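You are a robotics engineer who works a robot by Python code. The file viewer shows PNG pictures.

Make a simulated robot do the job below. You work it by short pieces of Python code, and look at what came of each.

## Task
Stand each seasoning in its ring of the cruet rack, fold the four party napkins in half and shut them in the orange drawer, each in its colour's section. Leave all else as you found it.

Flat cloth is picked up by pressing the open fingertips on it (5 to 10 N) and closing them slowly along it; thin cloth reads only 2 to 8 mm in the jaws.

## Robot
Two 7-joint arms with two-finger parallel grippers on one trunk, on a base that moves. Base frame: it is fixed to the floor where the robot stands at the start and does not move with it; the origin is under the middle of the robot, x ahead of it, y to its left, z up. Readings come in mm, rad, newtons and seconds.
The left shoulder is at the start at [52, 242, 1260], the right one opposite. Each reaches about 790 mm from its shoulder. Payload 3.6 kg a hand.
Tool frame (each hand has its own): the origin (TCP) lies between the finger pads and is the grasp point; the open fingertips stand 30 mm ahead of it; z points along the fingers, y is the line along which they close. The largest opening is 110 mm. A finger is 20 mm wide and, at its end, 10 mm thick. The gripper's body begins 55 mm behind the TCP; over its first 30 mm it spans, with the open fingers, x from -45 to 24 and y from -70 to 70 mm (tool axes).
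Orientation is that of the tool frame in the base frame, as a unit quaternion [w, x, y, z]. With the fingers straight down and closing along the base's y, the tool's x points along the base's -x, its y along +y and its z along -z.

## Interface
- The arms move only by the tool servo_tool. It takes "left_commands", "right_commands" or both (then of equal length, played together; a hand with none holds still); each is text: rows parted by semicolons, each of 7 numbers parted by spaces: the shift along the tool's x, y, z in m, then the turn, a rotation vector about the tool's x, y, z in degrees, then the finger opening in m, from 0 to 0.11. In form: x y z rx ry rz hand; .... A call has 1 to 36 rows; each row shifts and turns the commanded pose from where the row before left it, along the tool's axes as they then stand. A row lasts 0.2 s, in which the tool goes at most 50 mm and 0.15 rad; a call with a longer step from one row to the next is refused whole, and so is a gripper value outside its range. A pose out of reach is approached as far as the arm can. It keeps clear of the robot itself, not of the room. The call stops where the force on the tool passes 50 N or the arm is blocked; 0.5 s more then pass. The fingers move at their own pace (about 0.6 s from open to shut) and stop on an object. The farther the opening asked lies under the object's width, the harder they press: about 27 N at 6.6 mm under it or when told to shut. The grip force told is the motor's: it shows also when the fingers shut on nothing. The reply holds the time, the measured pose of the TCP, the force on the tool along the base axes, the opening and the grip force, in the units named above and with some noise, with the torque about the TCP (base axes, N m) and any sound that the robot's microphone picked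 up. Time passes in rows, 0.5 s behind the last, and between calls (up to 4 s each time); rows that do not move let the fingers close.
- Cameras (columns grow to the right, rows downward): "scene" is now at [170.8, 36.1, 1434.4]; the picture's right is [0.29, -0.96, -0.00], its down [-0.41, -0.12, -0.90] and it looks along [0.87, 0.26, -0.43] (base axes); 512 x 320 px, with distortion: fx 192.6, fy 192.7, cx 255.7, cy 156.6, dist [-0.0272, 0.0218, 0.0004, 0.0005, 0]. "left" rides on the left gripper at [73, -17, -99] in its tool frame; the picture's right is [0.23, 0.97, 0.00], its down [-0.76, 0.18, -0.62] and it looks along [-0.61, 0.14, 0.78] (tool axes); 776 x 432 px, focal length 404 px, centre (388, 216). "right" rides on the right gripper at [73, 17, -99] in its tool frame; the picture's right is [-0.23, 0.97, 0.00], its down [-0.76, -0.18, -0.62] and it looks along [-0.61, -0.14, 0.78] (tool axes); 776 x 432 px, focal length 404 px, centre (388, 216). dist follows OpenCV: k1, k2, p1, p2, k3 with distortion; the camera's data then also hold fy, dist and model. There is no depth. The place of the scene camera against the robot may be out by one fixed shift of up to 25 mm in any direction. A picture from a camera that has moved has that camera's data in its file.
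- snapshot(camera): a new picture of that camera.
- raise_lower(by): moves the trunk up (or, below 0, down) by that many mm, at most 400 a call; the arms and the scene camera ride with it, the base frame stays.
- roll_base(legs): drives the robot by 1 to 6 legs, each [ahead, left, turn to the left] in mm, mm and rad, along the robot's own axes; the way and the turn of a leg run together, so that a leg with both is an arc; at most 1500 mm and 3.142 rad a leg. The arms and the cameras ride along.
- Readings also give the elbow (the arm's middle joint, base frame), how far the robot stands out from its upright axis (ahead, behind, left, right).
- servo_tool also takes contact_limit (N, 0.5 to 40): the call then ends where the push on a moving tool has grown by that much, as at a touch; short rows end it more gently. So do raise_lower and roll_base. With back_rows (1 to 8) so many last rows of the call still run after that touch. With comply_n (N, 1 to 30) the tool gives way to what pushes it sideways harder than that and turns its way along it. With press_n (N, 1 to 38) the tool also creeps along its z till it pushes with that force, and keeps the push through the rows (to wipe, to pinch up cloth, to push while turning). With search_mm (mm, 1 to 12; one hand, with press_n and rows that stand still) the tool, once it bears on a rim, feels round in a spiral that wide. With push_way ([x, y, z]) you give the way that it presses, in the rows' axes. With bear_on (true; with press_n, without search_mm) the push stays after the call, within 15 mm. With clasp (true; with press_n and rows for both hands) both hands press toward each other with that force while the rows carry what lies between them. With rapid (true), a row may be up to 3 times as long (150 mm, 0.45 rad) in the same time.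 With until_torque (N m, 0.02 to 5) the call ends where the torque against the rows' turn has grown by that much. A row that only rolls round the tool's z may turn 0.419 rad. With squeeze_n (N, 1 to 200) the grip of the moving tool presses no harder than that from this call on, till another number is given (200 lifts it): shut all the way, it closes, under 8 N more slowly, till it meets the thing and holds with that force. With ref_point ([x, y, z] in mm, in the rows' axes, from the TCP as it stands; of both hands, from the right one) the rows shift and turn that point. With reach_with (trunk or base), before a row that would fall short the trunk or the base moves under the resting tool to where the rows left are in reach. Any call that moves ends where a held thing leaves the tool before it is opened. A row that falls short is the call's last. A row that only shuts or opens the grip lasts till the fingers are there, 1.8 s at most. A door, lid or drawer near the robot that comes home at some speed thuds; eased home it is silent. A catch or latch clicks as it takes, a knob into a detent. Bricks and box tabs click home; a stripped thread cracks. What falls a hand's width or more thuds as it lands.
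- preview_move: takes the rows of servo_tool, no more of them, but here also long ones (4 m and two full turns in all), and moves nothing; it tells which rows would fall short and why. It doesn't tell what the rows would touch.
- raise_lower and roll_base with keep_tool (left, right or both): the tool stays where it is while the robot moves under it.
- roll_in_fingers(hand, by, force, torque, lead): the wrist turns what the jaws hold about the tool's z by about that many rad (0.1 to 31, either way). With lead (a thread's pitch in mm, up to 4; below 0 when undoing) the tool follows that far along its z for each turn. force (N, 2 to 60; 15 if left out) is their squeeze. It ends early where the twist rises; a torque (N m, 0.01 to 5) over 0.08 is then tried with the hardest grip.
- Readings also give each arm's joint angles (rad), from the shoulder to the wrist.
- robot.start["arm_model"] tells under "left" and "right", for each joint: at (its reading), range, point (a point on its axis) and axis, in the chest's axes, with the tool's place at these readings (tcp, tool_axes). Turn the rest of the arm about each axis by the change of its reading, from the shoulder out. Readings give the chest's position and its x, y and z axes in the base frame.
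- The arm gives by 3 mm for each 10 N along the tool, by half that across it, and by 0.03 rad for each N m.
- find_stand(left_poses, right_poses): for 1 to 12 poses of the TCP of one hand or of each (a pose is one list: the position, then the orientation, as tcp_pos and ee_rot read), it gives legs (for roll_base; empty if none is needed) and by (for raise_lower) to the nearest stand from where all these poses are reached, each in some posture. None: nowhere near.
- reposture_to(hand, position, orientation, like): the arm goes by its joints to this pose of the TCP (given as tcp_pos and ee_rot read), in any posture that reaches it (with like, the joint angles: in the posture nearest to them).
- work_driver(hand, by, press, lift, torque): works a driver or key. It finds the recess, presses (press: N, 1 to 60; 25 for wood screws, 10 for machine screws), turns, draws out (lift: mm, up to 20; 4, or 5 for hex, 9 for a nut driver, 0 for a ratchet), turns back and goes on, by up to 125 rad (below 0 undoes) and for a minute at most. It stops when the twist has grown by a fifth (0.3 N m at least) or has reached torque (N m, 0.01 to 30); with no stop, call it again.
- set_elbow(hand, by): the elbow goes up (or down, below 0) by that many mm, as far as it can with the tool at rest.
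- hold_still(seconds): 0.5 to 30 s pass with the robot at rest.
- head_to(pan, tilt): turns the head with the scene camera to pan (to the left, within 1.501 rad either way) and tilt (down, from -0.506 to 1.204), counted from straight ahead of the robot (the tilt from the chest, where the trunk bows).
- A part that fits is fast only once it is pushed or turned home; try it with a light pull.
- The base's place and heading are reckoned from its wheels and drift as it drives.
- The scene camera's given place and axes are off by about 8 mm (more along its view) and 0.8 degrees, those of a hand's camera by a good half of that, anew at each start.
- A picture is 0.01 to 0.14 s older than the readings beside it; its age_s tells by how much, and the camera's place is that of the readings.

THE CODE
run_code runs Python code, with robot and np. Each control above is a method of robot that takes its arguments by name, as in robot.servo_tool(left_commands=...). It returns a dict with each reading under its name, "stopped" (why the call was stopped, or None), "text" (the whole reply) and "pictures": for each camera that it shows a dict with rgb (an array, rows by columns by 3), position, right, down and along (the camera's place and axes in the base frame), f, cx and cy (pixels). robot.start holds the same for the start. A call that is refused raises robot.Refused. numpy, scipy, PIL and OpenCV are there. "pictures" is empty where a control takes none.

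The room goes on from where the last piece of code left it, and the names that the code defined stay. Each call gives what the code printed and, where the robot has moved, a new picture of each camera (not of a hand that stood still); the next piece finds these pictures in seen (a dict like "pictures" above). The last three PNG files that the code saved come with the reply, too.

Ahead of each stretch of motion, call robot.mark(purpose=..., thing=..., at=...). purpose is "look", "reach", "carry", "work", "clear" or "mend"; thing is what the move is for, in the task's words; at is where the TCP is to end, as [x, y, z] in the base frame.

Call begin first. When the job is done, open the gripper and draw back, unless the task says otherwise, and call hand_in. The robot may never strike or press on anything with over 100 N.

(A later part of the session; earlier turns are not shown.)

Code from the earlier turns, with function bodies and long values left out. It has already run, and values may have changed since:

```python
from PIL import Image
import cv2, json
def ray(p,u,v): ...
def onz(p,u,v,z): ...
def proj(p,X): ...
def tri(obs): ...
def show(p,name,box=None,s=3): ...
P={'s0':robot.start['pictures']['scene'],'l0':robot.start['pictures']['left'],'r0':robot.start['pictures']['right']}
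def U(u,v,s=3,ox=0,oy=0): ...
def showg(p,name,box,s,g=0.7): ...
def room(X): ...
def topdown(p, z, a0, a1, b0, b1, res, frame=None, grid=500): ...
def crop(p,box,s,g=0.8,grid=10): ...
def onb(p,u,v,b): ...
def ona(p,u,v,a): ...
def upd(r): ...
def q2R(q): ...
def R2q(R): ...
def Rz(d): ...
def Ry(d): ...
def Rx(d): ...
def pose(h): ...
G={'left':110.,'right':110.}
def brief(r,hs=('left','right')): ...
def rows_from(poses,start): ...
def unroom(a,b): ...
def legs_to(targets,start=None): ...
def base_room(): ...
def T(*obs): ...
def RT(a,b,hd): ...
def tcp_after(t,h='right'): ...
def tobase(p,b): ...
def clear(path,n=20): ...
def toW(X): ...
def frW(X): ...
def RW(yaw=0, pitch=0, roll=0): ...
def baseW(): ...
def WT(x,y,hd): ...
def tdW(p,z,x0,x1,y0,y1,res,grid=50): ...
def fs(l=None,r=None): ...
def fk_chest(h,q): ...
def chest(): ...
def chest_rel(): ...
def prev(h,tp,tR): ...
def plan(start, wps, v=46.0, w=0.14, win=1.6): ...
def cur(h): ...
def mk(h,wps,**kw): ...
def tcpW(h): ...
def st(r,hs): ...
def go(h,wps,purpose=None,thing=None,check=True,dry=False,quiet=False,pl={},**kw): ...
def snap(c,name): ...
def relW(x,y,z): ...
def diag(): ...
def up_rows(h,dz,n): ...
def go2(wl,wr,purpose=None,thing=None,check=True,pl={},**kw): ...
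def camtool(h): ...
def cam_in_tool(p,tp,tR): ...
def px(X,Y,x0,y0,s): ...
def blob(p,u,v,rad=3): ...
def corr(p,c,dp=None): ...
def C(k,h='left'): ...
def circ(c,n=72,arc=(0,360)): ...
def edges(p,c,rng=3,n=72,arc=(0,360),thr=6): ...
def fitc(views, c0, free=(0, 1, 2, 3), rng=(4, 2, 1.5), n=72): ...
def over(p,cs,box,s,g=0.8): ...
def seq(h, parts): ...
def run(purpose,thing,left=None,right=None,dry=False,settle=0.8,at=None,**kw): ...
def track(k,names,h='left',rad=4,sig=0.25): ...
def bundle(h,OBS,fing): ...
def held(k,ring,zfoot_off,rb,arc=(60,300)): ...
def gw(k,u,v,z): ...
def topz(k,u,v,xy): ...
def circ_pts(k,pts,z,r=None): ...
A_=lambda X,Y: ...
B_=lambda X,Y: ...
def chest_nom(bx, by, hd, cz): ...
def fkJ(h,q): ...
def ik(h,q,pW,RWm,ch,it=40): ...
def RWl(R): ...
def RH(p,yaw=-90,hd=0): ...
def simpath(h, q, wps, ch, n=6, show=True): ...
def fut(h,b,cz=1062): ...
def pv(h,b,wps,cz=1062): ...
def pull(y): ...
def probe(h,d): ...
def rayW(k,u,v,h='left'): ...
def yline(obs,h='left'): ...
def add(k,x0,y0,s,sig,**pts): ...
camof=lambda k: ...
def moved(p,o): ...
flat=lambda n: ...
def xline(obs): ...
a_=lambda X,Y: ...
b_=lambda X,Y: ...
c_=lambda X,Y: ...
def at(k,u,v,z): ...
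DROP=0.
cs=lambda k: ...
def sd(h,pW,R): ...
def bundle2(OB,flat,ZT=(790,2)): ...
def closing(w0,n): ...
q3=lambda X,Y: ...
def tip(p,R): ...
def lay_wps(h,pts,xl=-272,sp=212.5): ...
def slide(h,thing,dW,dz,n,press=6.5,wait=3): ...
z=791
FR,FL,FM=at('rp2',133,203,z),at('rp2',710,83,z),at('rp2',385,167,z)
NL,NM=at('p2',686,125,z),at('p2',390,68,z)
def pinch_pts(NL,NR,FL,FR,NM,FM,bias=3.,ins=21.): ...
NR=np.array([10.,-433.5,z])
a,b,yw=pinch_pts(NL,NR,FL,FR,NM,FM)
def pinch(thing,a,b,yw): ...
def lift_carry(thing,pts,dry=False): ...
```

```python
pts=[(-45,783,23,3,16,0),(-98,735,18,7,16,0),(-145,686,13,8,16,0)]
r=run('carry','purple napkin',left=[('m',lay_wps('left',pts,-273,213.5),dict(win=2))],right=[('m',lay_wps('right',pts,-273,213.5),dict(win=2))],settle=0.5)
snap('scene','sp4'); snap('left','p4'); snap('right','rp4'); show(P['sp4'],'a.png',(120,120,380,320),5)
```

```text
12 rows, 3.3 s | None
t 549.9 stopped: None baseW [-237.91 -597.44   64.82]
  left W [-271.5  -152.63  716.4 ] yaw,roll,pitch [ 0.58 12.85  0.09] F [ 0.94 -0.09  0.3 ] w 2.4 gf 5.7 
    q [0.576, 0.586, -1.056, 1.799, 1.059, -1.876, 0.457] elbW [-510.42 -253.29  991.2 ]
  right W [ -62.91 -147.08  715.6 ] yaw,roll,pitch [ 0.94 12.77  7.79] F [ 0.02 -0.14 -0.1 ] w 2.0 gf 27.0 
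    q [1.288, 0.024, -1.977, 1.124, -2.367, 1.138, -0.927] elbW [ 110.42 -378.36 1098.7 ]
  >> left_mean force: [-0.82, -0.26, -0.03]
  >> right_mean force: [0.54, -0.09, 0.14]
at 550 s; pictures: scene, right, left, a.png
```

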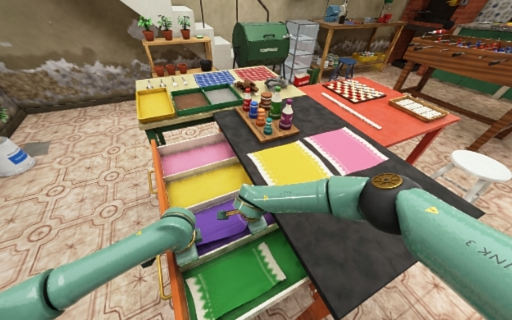

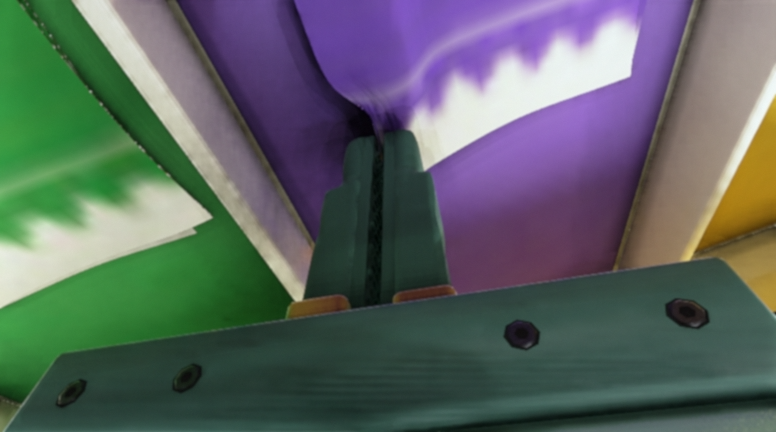

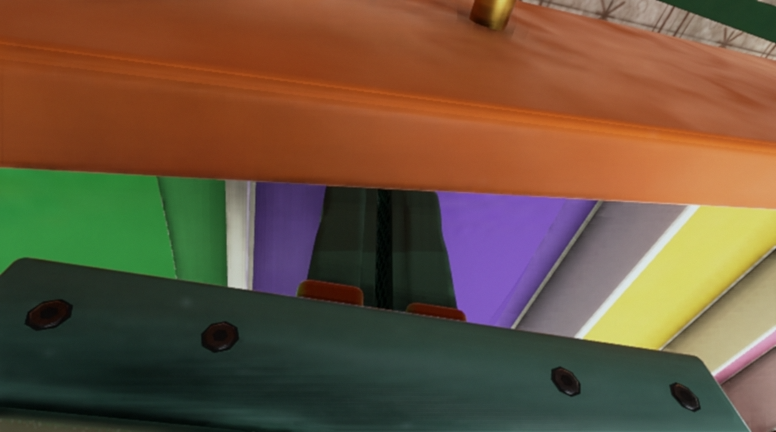

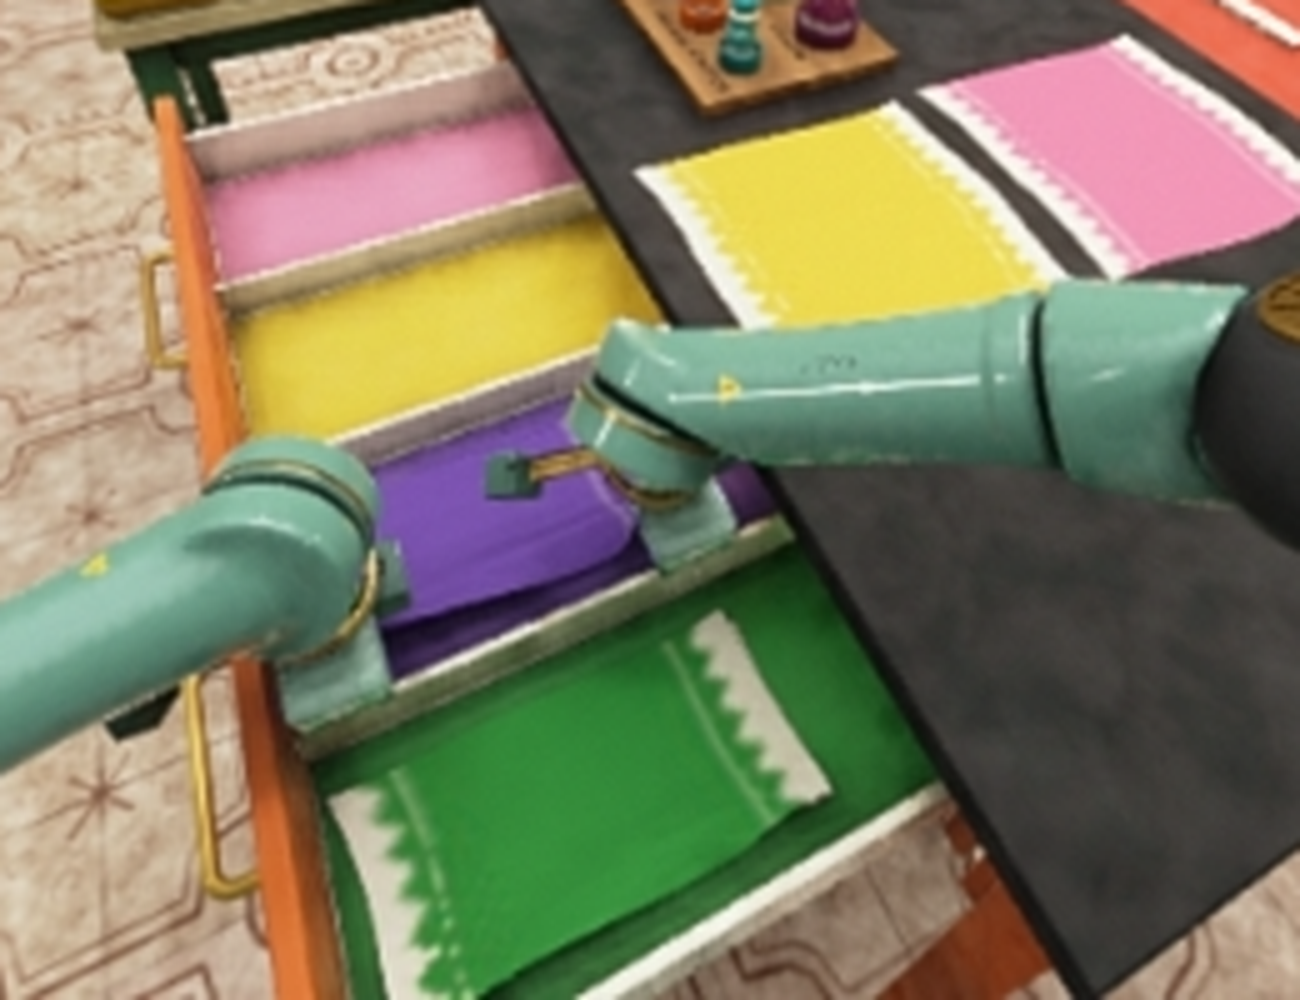

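```python
K3=(-275,-556,72); bw=baseW(); dh=K3[2]-bw[2]
def pre(p): return np.r_[Rz(-dh).apply([p[0]-K3[0],p[1]-K3[1],0])[:2]+bw[:2],p[2]+90]
pl,pr=tcpW('left'),tcpW('right')
L=[('g',[10,18]),('m',[(pl+[0,-6,8],None,18,8),(pl+[0,-2,60],None,18,25),([-240,-190,880],RW(0),30,40),(pre([-200,-280,885]),RW(-dh),44,30)])]
Rr=[('g',[10,18]),('m',[(pr+[0,-6,8],None,18,8),(pr+[-3,-2,60],None,18,25),([-55,-160,865],RW(-10),30,40),(pre([146,-148,852]),RW(-90-dh),90,40)])]
r=run('clear','purple napkin',left=L,right=Rr,settle=0)
t=WT(*K3); robot.mark(purpose='reach',thing='yellow napkin',at=[float(v) for v in frW([146,-148,852])])
r=upd(robot.roll_base(legs=legs_to([t]))); st(r,['left','right'])
```

```text
21 rows, 6.3 s | None
t 557.8 stopped: None baseW [-276.44 -553.1    72.38]
  left W [-197.41 -277.82  972.6 ] yaw,roll,pitch [ 0.56 -0.03 -0.25] F [ 0.3 -0.1  0. ] w 44.0 gf 0.1 
    q [1.389, 0.122, -1.375, 2.046, 2.297, -2.377, 1.517] elbW [-405.63 -133.34 1141.4 ]
  right W [ 142.1  -152.04  944.5 ] yaw,roll,pitch [-89.31  -0.25  -0.26] F [-0.26  0.32 -0.7 ] w 90.0 gf 0.1 
    q [1.618, 0.86, -1.646, 1.508, -2.1, 1.723, -0.201] elbW [ 247.16 -422.55 1208.8 ]
at 558 s; pictures: scene, right, left
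```

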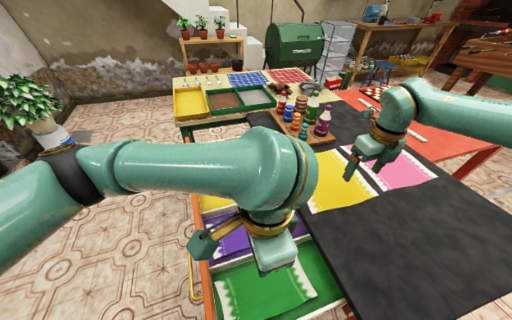

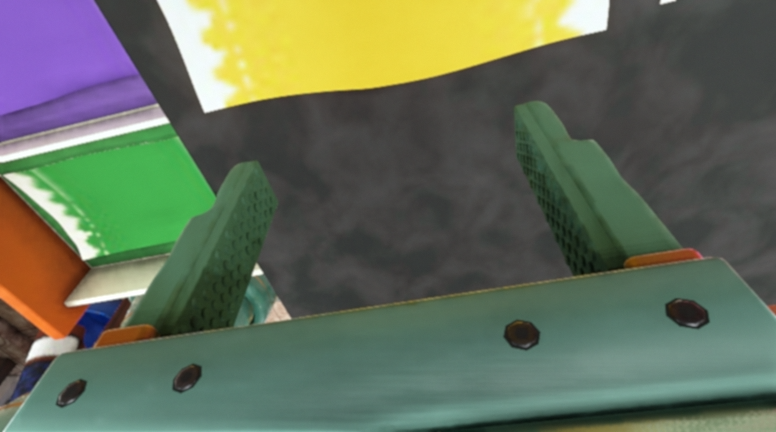

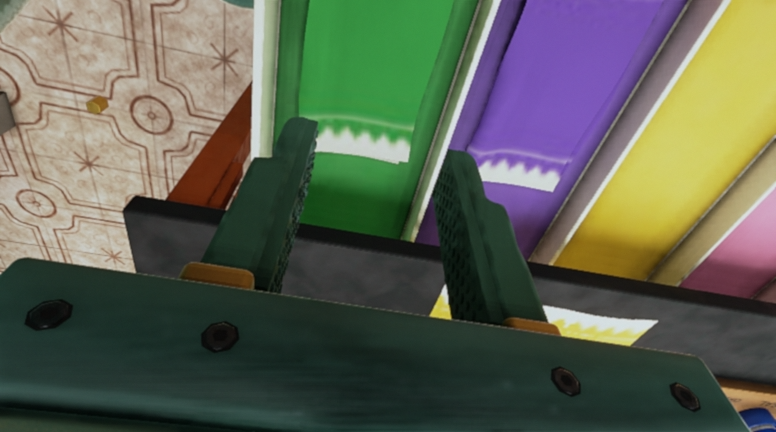

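```python
snap('scene','sy0'); snap('left','y0'); snap('right','ry0')
ks=['l0','r0','l1','l2','r2','l3','l4','l5','l6','r6','l7','r7','l8','r9','l9']
ims=[]
for k in ks:
    im=cv2.resize(P[k]['rgb'],(517,288),interpolation=cv2.INTER_AREA).copy(); cv2.putText(im,k,(5,20),0,0.7,(255,255,0),2); ims.append(im)
Image.fromarray(np.vstack([np.hstack(ims[i:i+3]) for i in (0,3,6,9,12)])).save('c.png')
show(P['y0'],'a.png',(280,0,720,260),3)
```

```text
at 558 s; pictures: c.png, a.png
```

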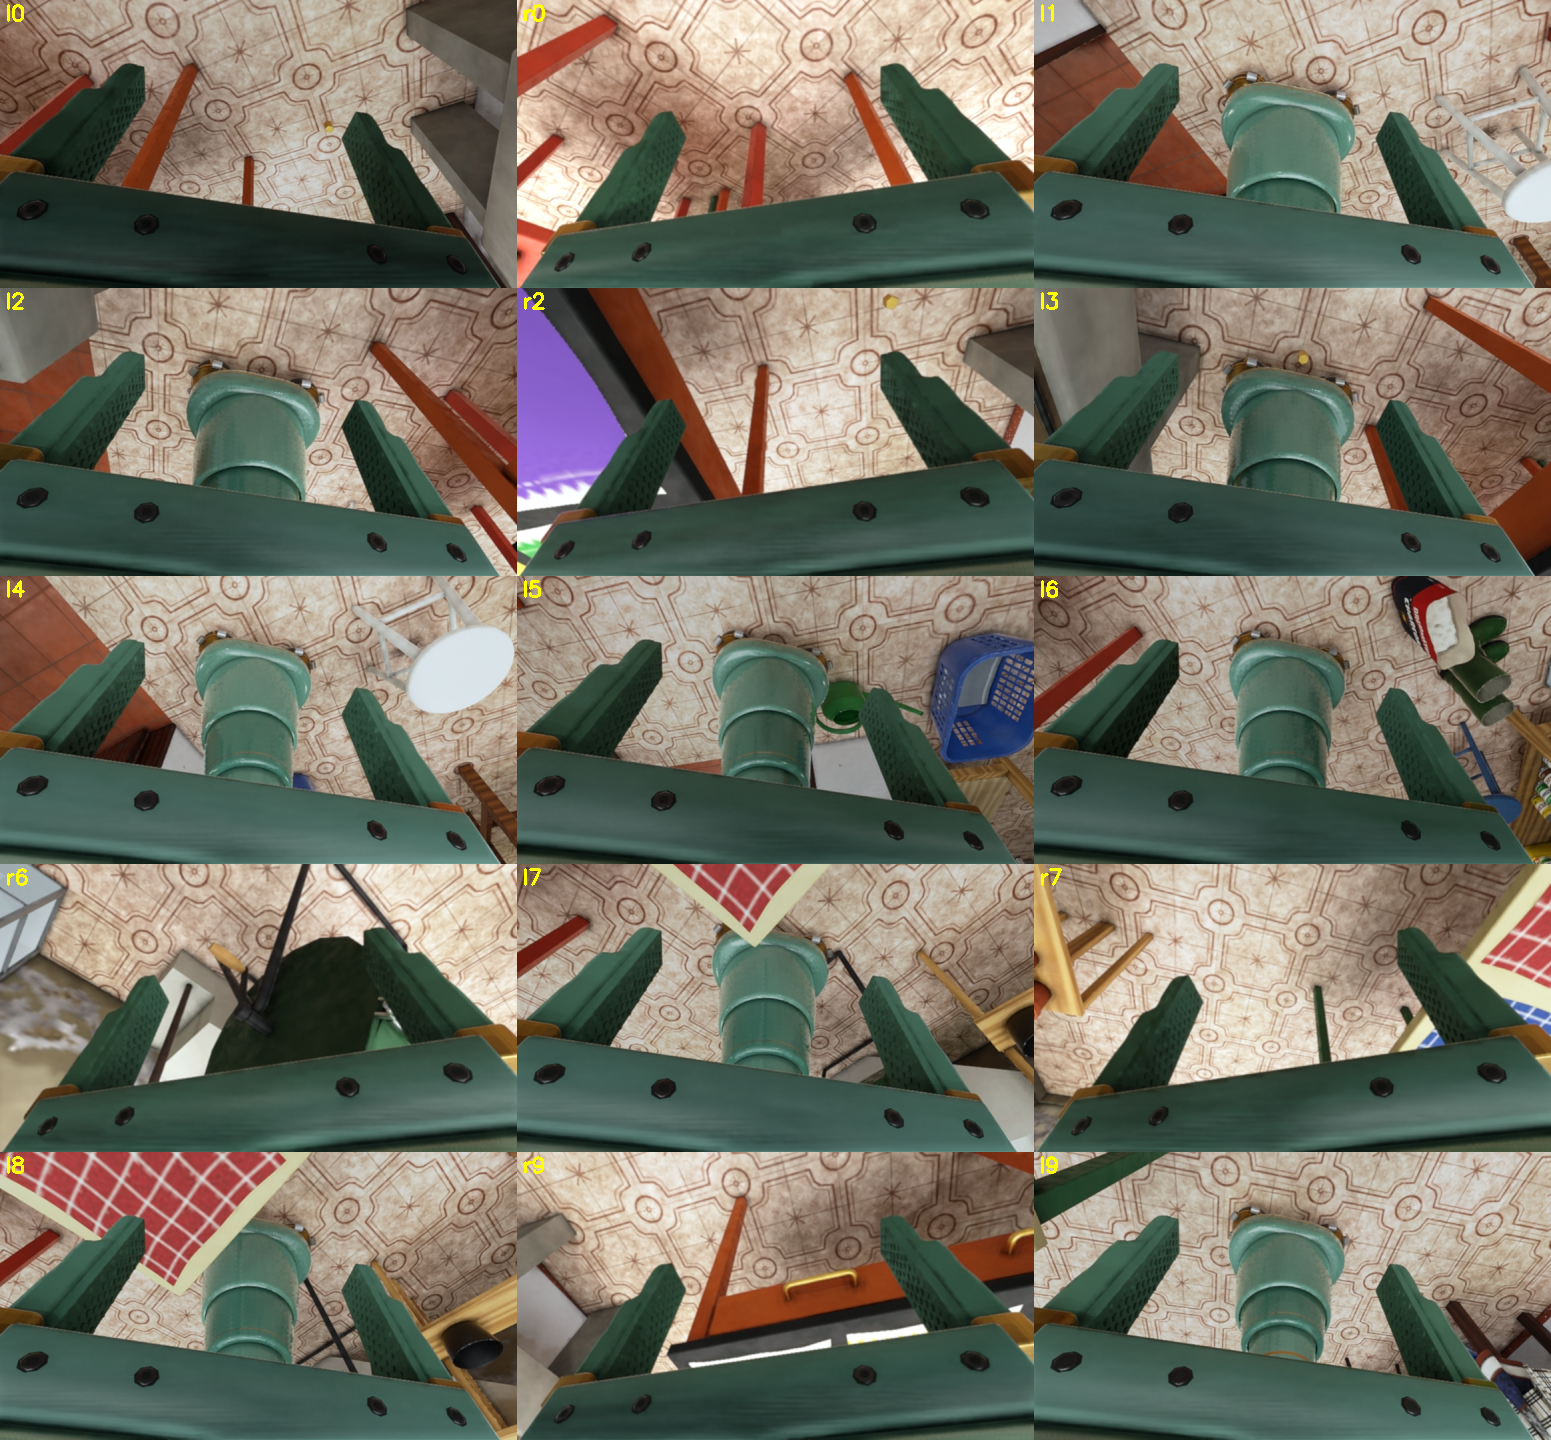

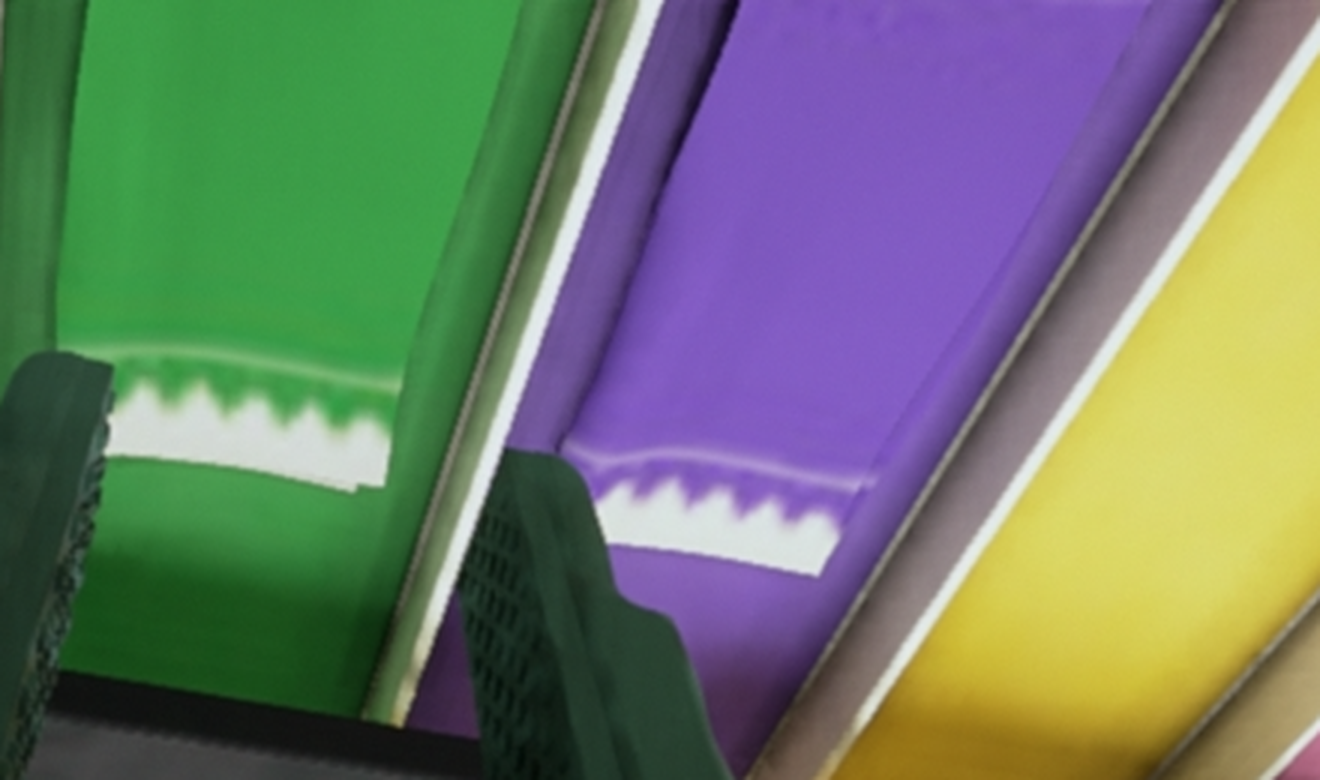

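```python
def keyreach():
    print('lay start R/L',sd('right',tip([-59,147,797],RW(0,0,38)),RW(0,0,38)),sd('left',tip([-272,144,797],RW(0,0,38)),RW(0,0,38)),'mid',sd('right',tip([-59,85,735],RW(0,6,28)),RW(0,6,28)),'end',sd('right',tip([-59,35,686],RW(0,8,16)),RW(0,8,16)),
      'pick L',sd('left',[47,-305,821],RW(0)),'pink',sd('right',tip([350,-110,791],RW(45,15)),RW(45,15)),'yellow',sd('right',[146,-148,821],RW(-90)))
keyreach()
robot.mark(purpose='reach',thing='yellow napkin',at=[float(v) for v in frW([142,-152,856])])
r=upd(robot.raise_lower(by=-88)); r=upd(robot.hold_still(seconds=0.5)); st(r,['left','right']); keyreach(); print(chest_rel())
snap('right','ry1'); snap('left','y1')
```

```text
lay start R/L 629 548 mid 618 end 626 pick L 609 pink 599 yellow 512
t 560.0 stopped: None baseW [-276.36 -553.16   72.38]
  left W [-199.28 -277.63  885.8 ] yaw,roll,pitch [0.45 0.11 0.04] F [ 0.09  0.44 -0.1 ] w 44.0 gf 0.1 
    q [2.004, 0.098, -1.782, 2.145, 2.159, -1.559, 1.203] elbW [-387.57 -104.44 1202.7 ]
  right W [ 140.08 -153.51  859.  ] yaw,roll,pitch [-88.9   -1.02  -0.53] F [-0.45 -0.91  0.7 ] w 90.0 gf 0.1 
    q [1.627, 0.949, -1.531, 1.682, -2.173, 1.791, -0.15] elbW [ 271.41 -421.59 1110.8 ]
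  >> left_mean force: [0.17, -0.24, -0.45]
  >> right_mean force: [-0.41, -0.17, 0.23]
lay start R/L 576 491 mid 558 end 562 pick L 574 pink 549 yellow 457
(array([  49.6,   30.2, 1084.6]), np.float64(10.27075524860928), np.float64(-0.3493613810355889))
at 560 s; pictures: scene, right, left
```

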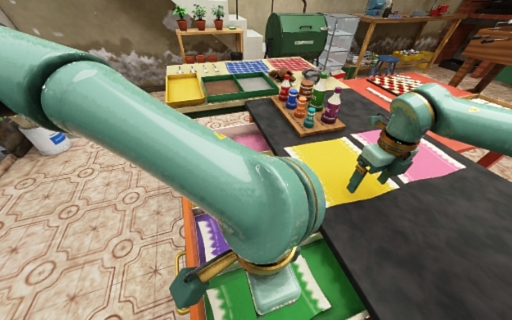

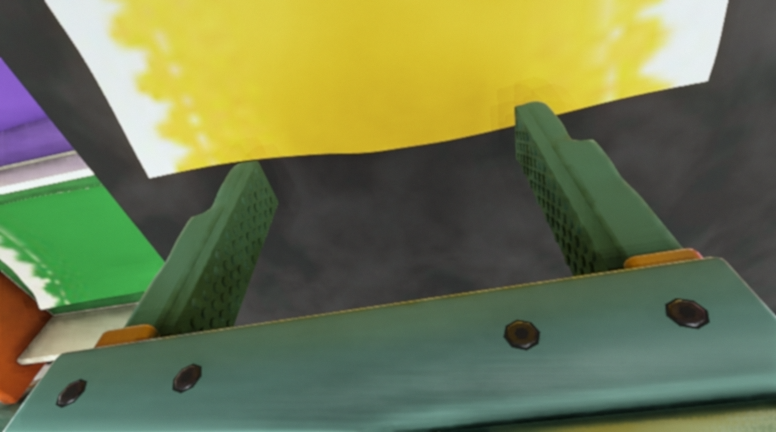

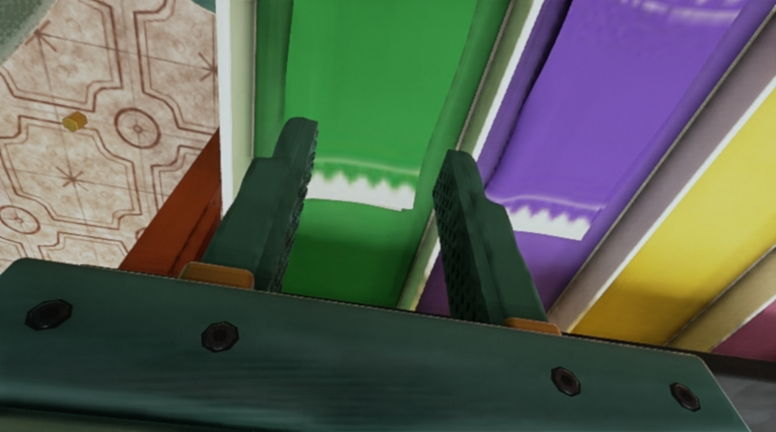

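```python
A1,A2,A3=at('ry1',149,178,791),at('ry1',708,81,791),at('ry1',385,151,791); print(A1,A2,A3)
c=(A1+A2)/2
r=run('reach','yellow napkin',right=[('m',[([c[0],c[1]+22,834],RW(-90),90,20)])],settle=0); print(tcpW('right'))
r=slide('right','yellow napkin',[-8,-266],7,15,press=7.5)
snap('scene','sy2'); snap('right','ry2')
```

```text
[  11.87 -163.24  791.  ] [ 271.1  -165.86  791.  ] [ 132.8  -171.67  791.  ]
3 rows, 1.6 s | None
[ 143.82 -139.85  832.1 ]
t 566.0 stopped: None baseW [-276.3  -553.08   72.38]
  right W [ 141.01 -400.76  822.1 ] yaw,roll,pitch [-90.61   1.28  -1.28] F [0.45 4.83 8.2 ] w 89.9 gf 0.0 
    q [1.321, 1.717, -1.529, 2.478, -2.285, 1.494, 0.073] elbW [ 276.44 -656.83 1144.  ]
  >> right joints allow a turn about the tool's z of: [2.618, -3.142]
at 566 s; pictures: scene, right
```

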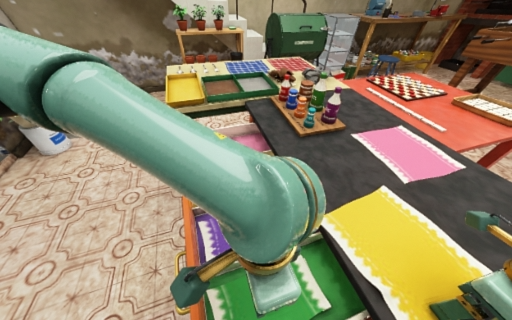

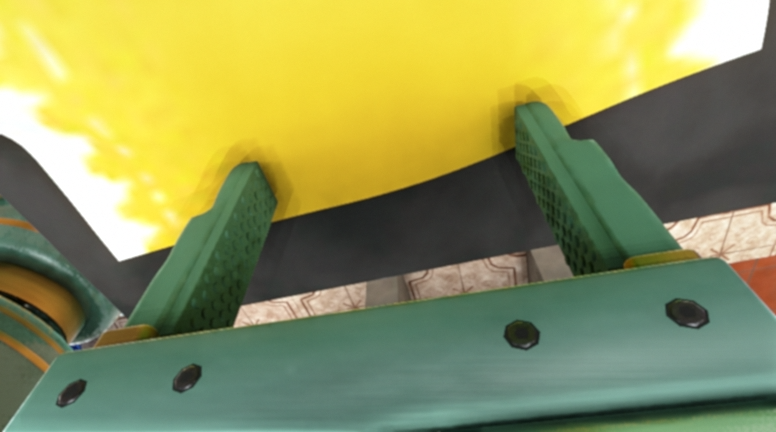

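```python
print(at('ry2',118,261,791),at('ry2',761,49,791),at('ry2',400,190,791),at('sy2',385,186,791))
Image.fromarray(tdW(cs('sy2'),791,-60,360,-520,-100,0.5,50)).save('a.png'); show(P['sy2'],'b.png',(280,150,512,320),5)
```

```text
[  10.7 -422.7  791. ] [ 266.7  -391.51  791.  ] [ 143.12 -416.16  791.  ] [ 229.94 -149.93  791.  ]
at 566 s; pictures: a.png, b.png
```

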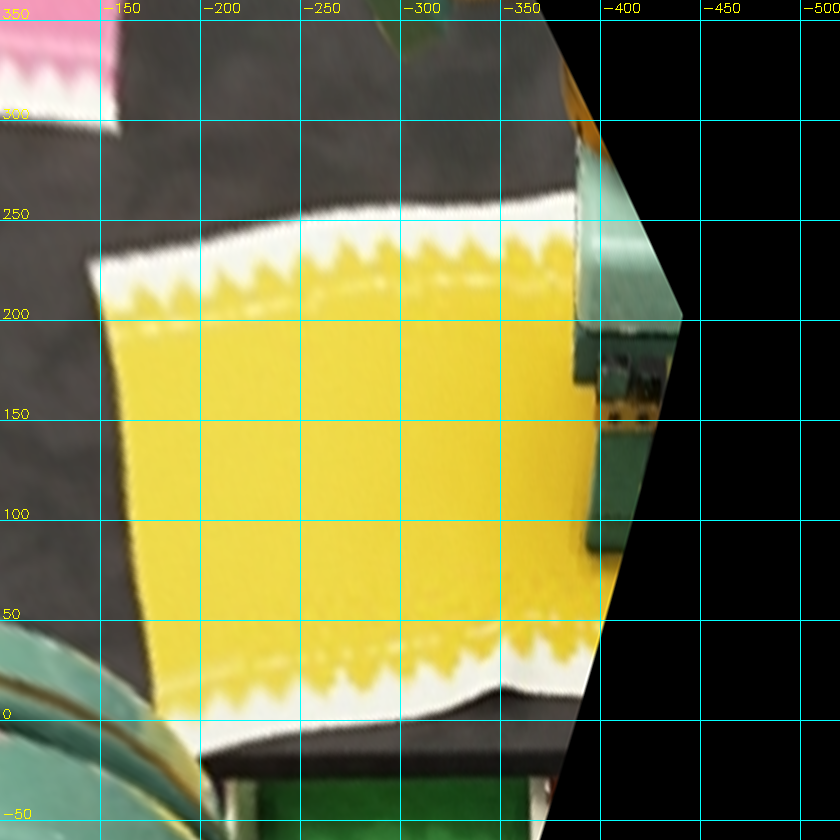

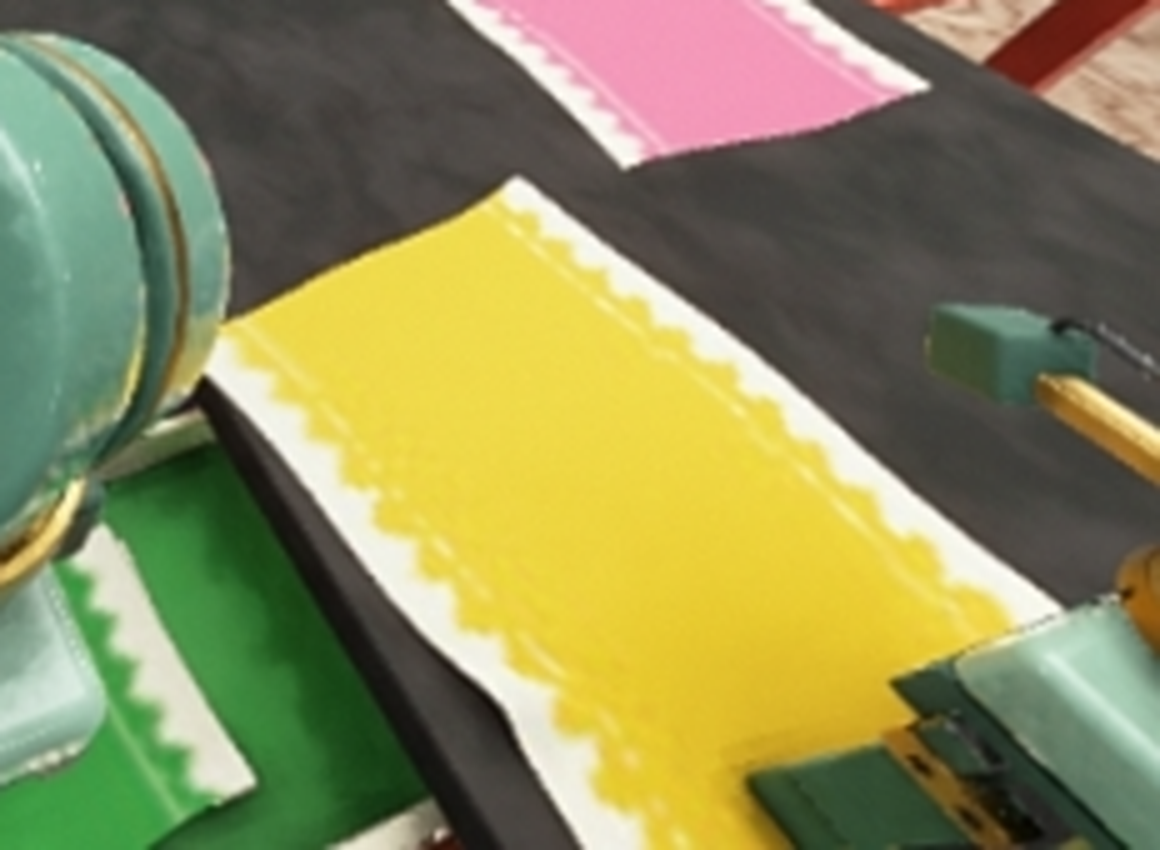

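```python
pr=tcpW('right')
Rr=[('m',[(pr+[0,0,22],None,90,20),([233,-271,850],RW(7.5),44,40)])]
L=[('w',5),('m',[([-60,-295,875],RW(5),44,30),([22,-298,850],RW(7.5),44,25)])]
r=run('reach','yellow napkin',left=L,right=Rr,settle=0.5)
snap('scene','sy3'); snap('left','y3'); snap('right','ry3');
```

```text
NOT MOVED: left hand would fall short: row 15 (row 15: joint 2 at its end (1 is at the shoulder); short by 7.0 mm and 0.0 rad; no clear posture reaches the last pose from here; it does with the base -71.0 mm ahead and -71.0 to the left; it does with the tool turned by [0.192, 0.192, 0.0] rad about the base axes; with reach_with the robot looks for a place from which the rows are in reach)
Traceback (most recent call last):
  File "code132", line 4, in <module>
    r=run('reach','yellow napkin',left=L,right=Rr,settle=0.5)
  File "code49", line 21, in run
    if 'every row is in reach' not in t: print('NOT MOVED:',t); raise RuntimeError('reach')
                                                                ^^^^^^^^^^^^^^^^^^^^^^^^^^^
RuntimeError: reach
at 566 s; pictures: scene
```

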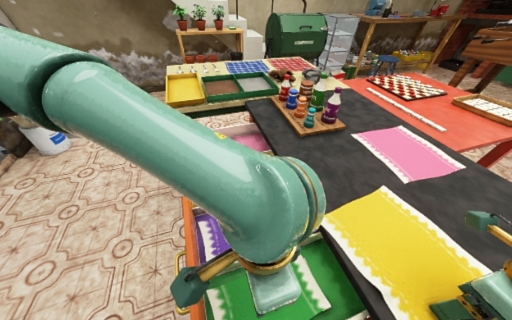

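```python
def turn_to(hd):
    bw=baseW(); dh=hd-bw[2]
    return dh,(lambda p: np.r_[Rz(-dh).apply([p[0]-bw[0],p[1]-bw[1],0])[:2]+bw[:2],p[2]]),WT(bw[0],bw[1],hd)
dh,pre,t=turn_to(62)
Rr=[('m',[(pr+[0,0,22],None,90,20),(pre([233,-271,852]),RW(7.5-dh),44,40)])]
L=[('w',5),('m',[([-90,-262,875],RW(10),44,30),(pre([22,-298,852]),RW(7.5-dh),44,25)])]
r=run('reach','yellow napkin',left=L,right=Rr,settle=0,at=[22,-298,852])
r=upd(robot.roll_base(legs=legs_to([t]))); r=upd(robot.hold_still(seconds=0.5)); st(r,['left','right'])
snap('scene','sy3'); snap('left','y3'); snap('right','ry3');
```

```text
17 rows, 1.0 s | None
  >> right hand out of reach, approached as far as the arm can: row 2 (row 2: joint 4 at its end (1 is at the shoulder); short by 7.0 mm and 0.017 rad)
t 568.7 stopped: None baseW [-272.28 -556.06   62.01]
  left W [-151.62 -296.42  885.2 ] yaw,roll,pitch [-10.18   0.11   0.03] F [ 1.74 -0.21  0.2 ] w 44.0 gf 0.1 
    q [2.002, 0.096, -1.782, 2.14, 2.159, -1.559, 1.199] elbW [-300.58  -93.47 1201.9 ]
  right W [ 159.53 -478.8   831.1 ] yaw,roll,pitch [-99.98   0.96  -0.18] F [ 0.46 -0.23 -1.1 ] w 90.0 gf 0.1 
    q [1.333, 1.712, -1.501, 2.478, -2.26, 1.55, 0.024] elbW [ 248.08 -750.06 1144.8 ]
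  >> left_mean force: [0.37, 0.02, 0.07]
  >> right_mean force: [0.43, -0.12, -0.04]
at 569 s; pictures: scene, right, left
```

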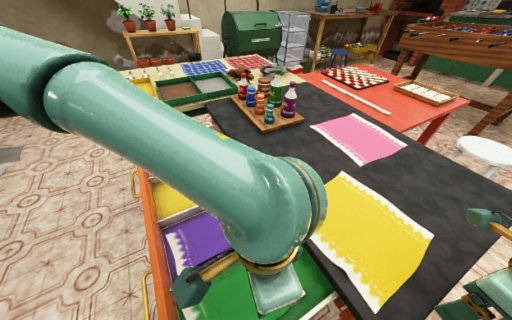

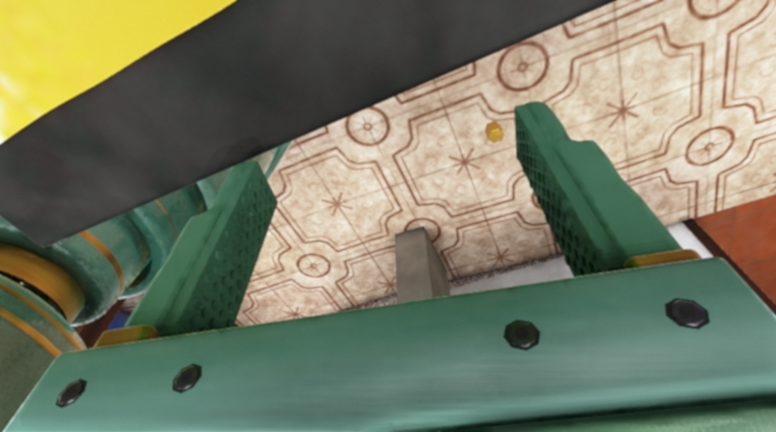

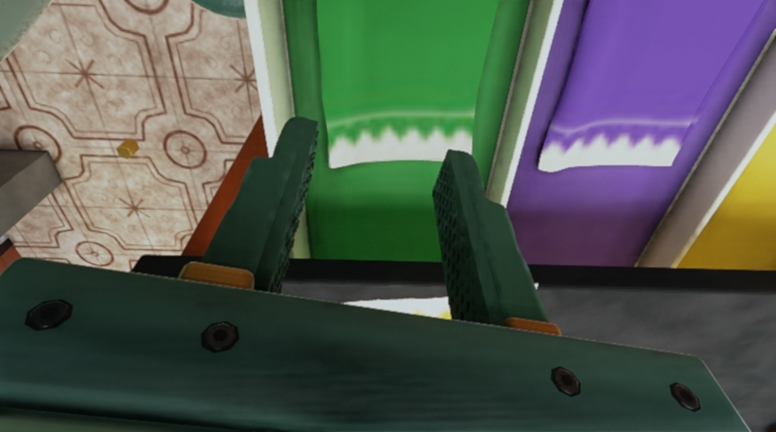

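```python
_run=run
def run(*a,**k):
    r=_run(*a,**k)
    if not k.get('dry') and ('out of reach' in r['text'] or (r['stopped'] and DROP==0)): raise RuntimeError('call ended early')
    return r
G['right']=90
Image.fromarray(tdW(cs('sy3'),791,-60,360,-520,-100,0.5,50)).save('a.png')
Rr=[('m',[([190,-445,850],RW(-88),85,35),([233,-271,850],RW(7.5),44,40)])]
L=[('w',5),('m',[([-60,-295,875],RW(0),44,30),([22,-298,850],RW(7.5),44,22)])]
print(sd('right',tcpW('right'),RW(0)),sd('right',[190,-445,850],RW(0)))
r=run('reach','yellow napkin',left=L,right=Rr,settle=0.5)
snap('scene','sy4'); snap('left','y4'); snap('right','ry4');
```

```text
254 293
16 rows, 4.5 s | None
t 573.7 stopped: None baseW [-272.28 -556.06   62.01]
  left W [  23.7  -296.62  849.8 ] yaw,roll,pitch [ 7.46 -0.15  0.06] F [-0.22  0.04  0.6 ] w 44.0 gf 0.1 
    q [1.82, -0.342, -1.801, 1.306, 2.199, -1.637, 1.164] elbW [-195.25 -174.18 1147.2 ]
  right W [ 229.31 -273.35  848.1 ] yaw,roll,pitch [ 7.56  0.31 -0.74] F [ 0.11  0.8  -0.1 ] w 44.2 gf 0.1 
    q [1.632, 1.07, -1.581, 1.737, -2.143, 1.738, -2.063] elbW [ 290.16 -559.99 1111.5 ]
  >> left_mean force: [0.05, -0.19, 0.24]
  >> right_mean force: [-0.39, -0.39, 0.19]
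at 574 s; pictures: scene, right, left, a.png
```

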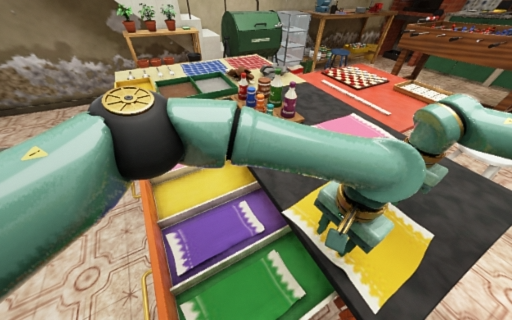

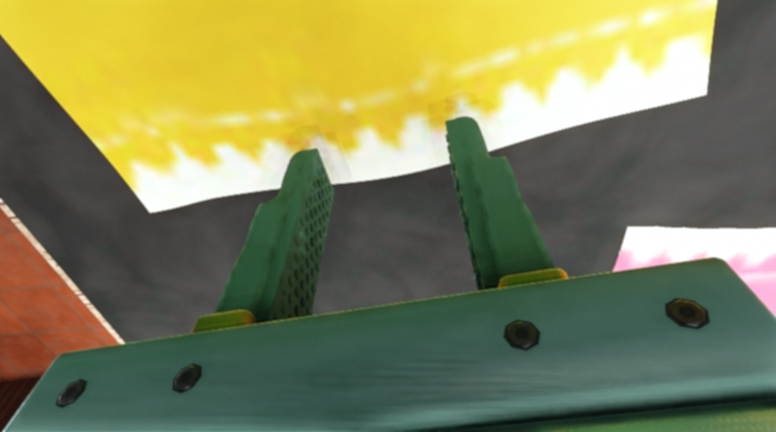

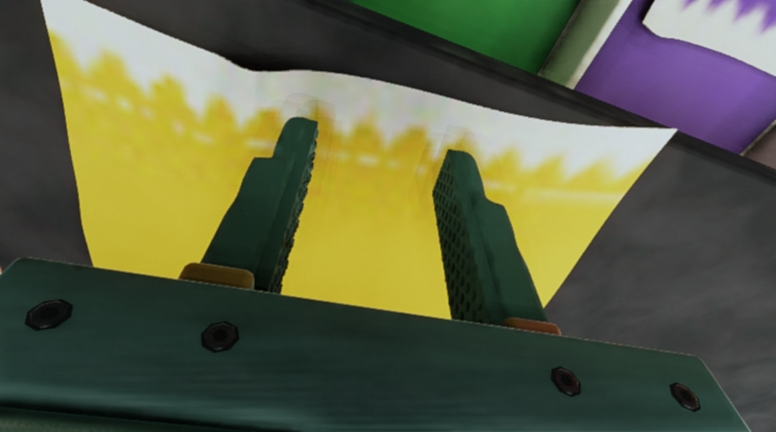

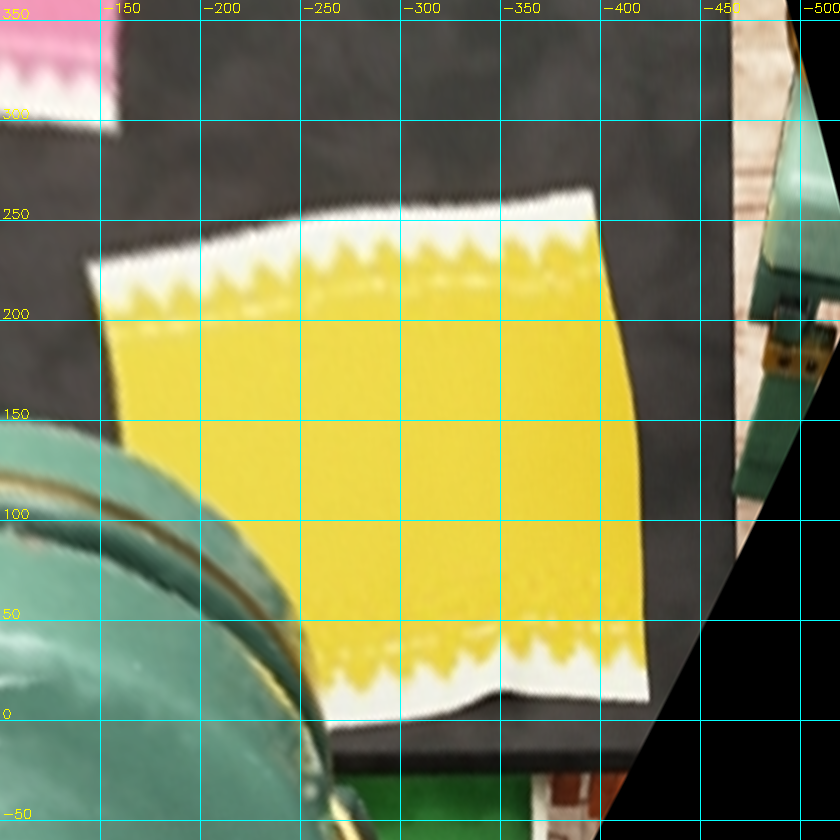

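```python
z=791
FR,FL,FM=at('ry4',150,212,z),at('ry4',707,95,z),at('ry4',385,178,z); NL,NM,NR=at('y4',676,128,z),at('y4',390,82,z),at('y4',38,-12,z)
print(FR,FL,FM,NL,NM,NR,np.linalg.norm(NL-NR),np.linalg.norm(FL-FR))
ex=np.linalg.norm(FL-FR)-np.linalg.norm(NL-NR); NR2=NR+(NR-NL)/np.linalg.norm(NR-NL)*min(max(ex-2,0),6)
a,b,yw=pinch_pts(NL,NR2,FL,FR,NM,FM); print(a,b,yw,np.linalg.norm(b-a))
assert abs(a[0]-22)<8 and abs(a[1]+298)<10 and abs(b[0]-233)<8 and abs(b[1]+271)<10
r=pinch('yellow napkin',a,b,yw)
```

```text
[ 266.39 -395.56  791.  ] [ 229.18 -142.93  791.  ] [ 257.   -276.47  791.  ] [ -19.4  -179.81  791.  ] [   5.31 -300.03  791.  ] [  17.84 -424.66  791.  ] 247.67237327104624 255.35353936702435
[  26.26 -298.18  791.  ] [ 234.58 -268.12  791.  ] 8.20946830054019 210.47722246522048
3 rows, 1.1 s | None
[  26.02 -300.82  822.7 ] [ 234.62 -268.61  825.1 ]
t 582.3 stopped: None baseW [-272.28 -556.06   62.01]
  left W [  26.27 -300.    821.2 ] yaw,roll,pitch [ 7.97  0.26 -0.02] F [-0.05  0.42  6.1 ] w 2.1 gf 27.1 
    q [1.758, -0.367, -1.84, 1.269, 2.136, -1.606, 1.161] elbW [-191.61 -178.64 1122.3 ]
  right W [ 233.95 -268.98  821.4 ] yaw,roll,pitch [8.18 0.21 0.09] F [-0.82 -1.39  8.2 ] w 3.0 gf 3.9 
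    q [1.578, 1.038, -1.593, 1.686, -2.161, 1.667, -2.058] elbW [ 288.33 -551.24 1100.6 ]
  >> left_mean force: [-0.89, -0.11, 6.61]
  >> right_mean force: [-0.06, 1.25, 6.63]
  >> left joints allow a turn about the tool's z of: [4.363, -1.92]
  >> right joints allow a turn about the tool's z of: [5.236, -1.222]
at 582 s; pictures: scene, right, left
```

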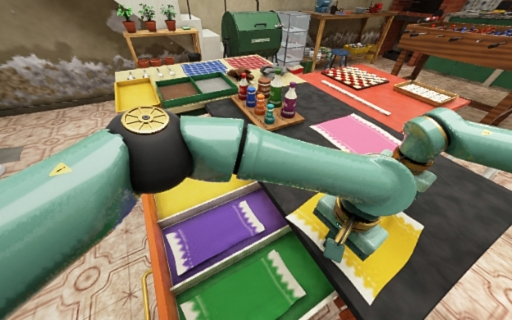

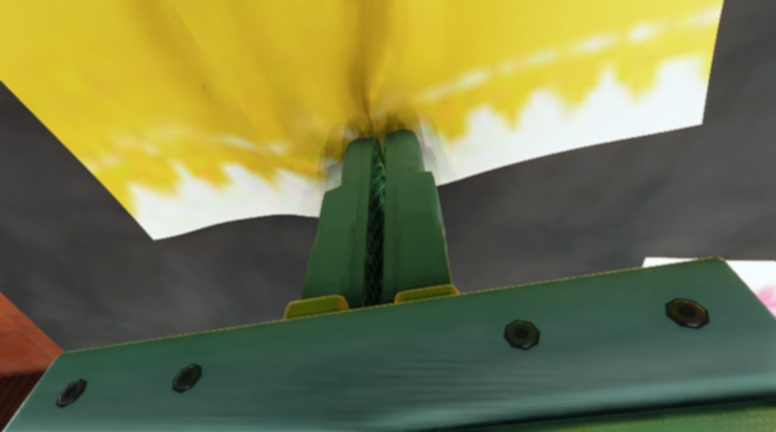

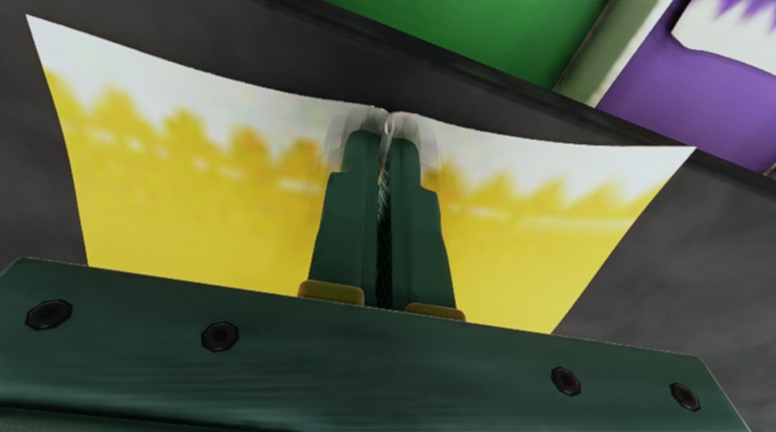

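```python
pl,pr=tcpW('left'),tcpW('right'); sp=float(np.linalg.norm((pr-pl)[:2])); print(sp)
mid=(pl+pr)/2+[-35,30,0]; yw2=-5; u=Rz(yw2).apply([sp/2,0,0])
L=[('m',[([pl[0],pl[1],921],None,0,22),([*(mid-u)[:2],954],RW(yw2),0,26)],dict(win=2.2))]
Rr=[('m',[([pr[0],pr[1],921],None,0,22),([*(mid+u)[:2],954],RW(yw2),0,26)],dict(win=2.2))]
dl=np.linalg.norm(L[0][1][1][0]-np.array(L[0][1][0][0])); dr=np.linalg.norm(Rr[0][1][1][0]-np.array(Rr[0][1][0][0]))
L[0][1][1]=(*L[0][1][1][:3],dl/3); Rr[0][1][1]=(*Rr[0][1][1][:3],dr/3)
r=run('work','yellow napkin (fold in half)',left=L,right=Rr,settle=0)
t=WT(-276,-553,73); robot.mark(purpose='carry',thing='yellow napkin',at=tcp_after(t,'left'))
r=upd(robot.roll_base(legs=legs_to([t]))); r=upd(robot.hold_still(seconds=0.5)); st(r,['left','right']); keyreach()
snap('scene','sy5'); snap('left','y5'); snap('right','ry5');
```

```text
209.98726151840745
10 rows, 2.3 s | None
t 587.0 stopped: None baseW [-278.06 -551.59   72.95]
  left W [ -75.58 -196.32  952.  ] yaw,roll,pitch [ 6.07 -0.15  0.06] F [ 0.77  0.67 -1.2 ] w 2.1 gf 26.8 
    q [2.005, -0.15, -1.662, 1.422, 2.417, -1.827, 0.96] elbW [-322.79 -132.8  1206.  ]
  right W [ 131.74 -177.53  951.9 ] yaw,roll,pitch [ 6.22  0.17 -0.43] F [-0.03 -0.36 -0.3 ] w 1.7 gf 26.9 
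    q [1.848, 1.031, -1.532, 1.805, -2.145, 2.03, -1.878] elbW [ 274.   -437.37 1153.1 ]
  >> left_mean force: [0.04, -0.21, 0.1]
  >> right_mean force: [0.69, 0.28, -0.15]
lay start R/L 571 491 mid 554 end 557 pick L 576 pink 546 yellow 454
at 588 s; pictures: scene, right, left
```

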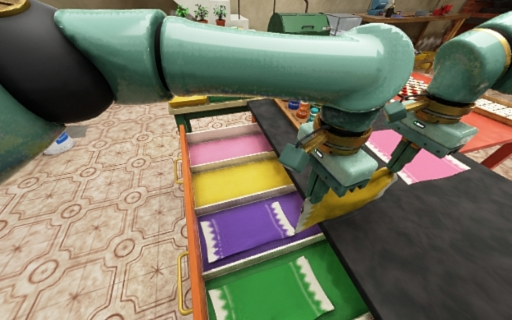

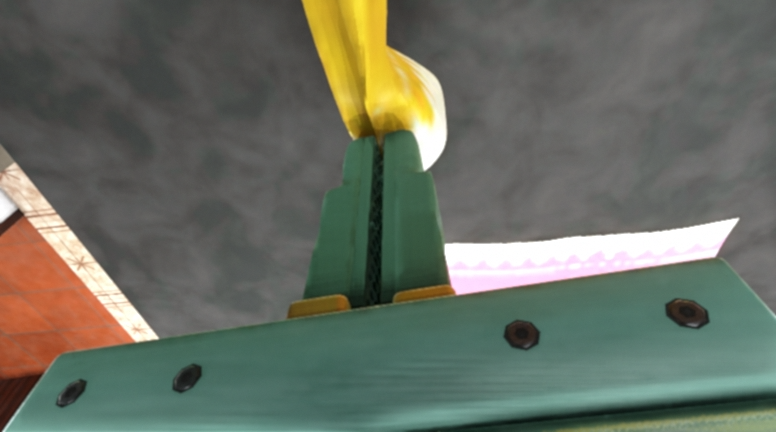

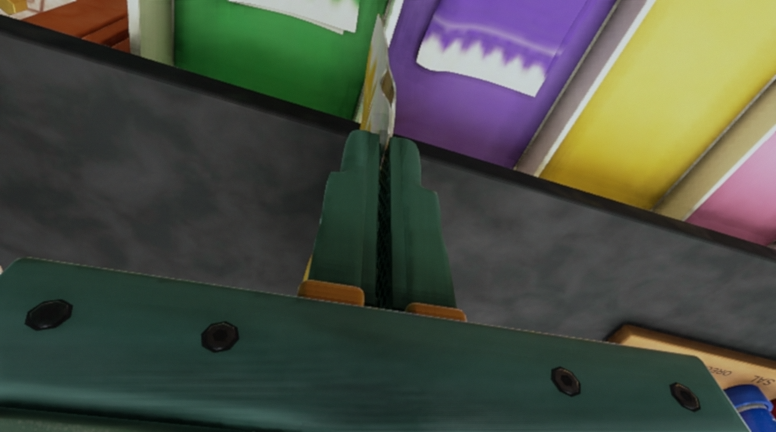

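```python
show(P['sy5'],'a.png',(270,120,440,250),8); show(P['ry5'],'b.png',(280,0,500,200),5)
```

```text
at 588 s; pictures: a.png, b.png
```

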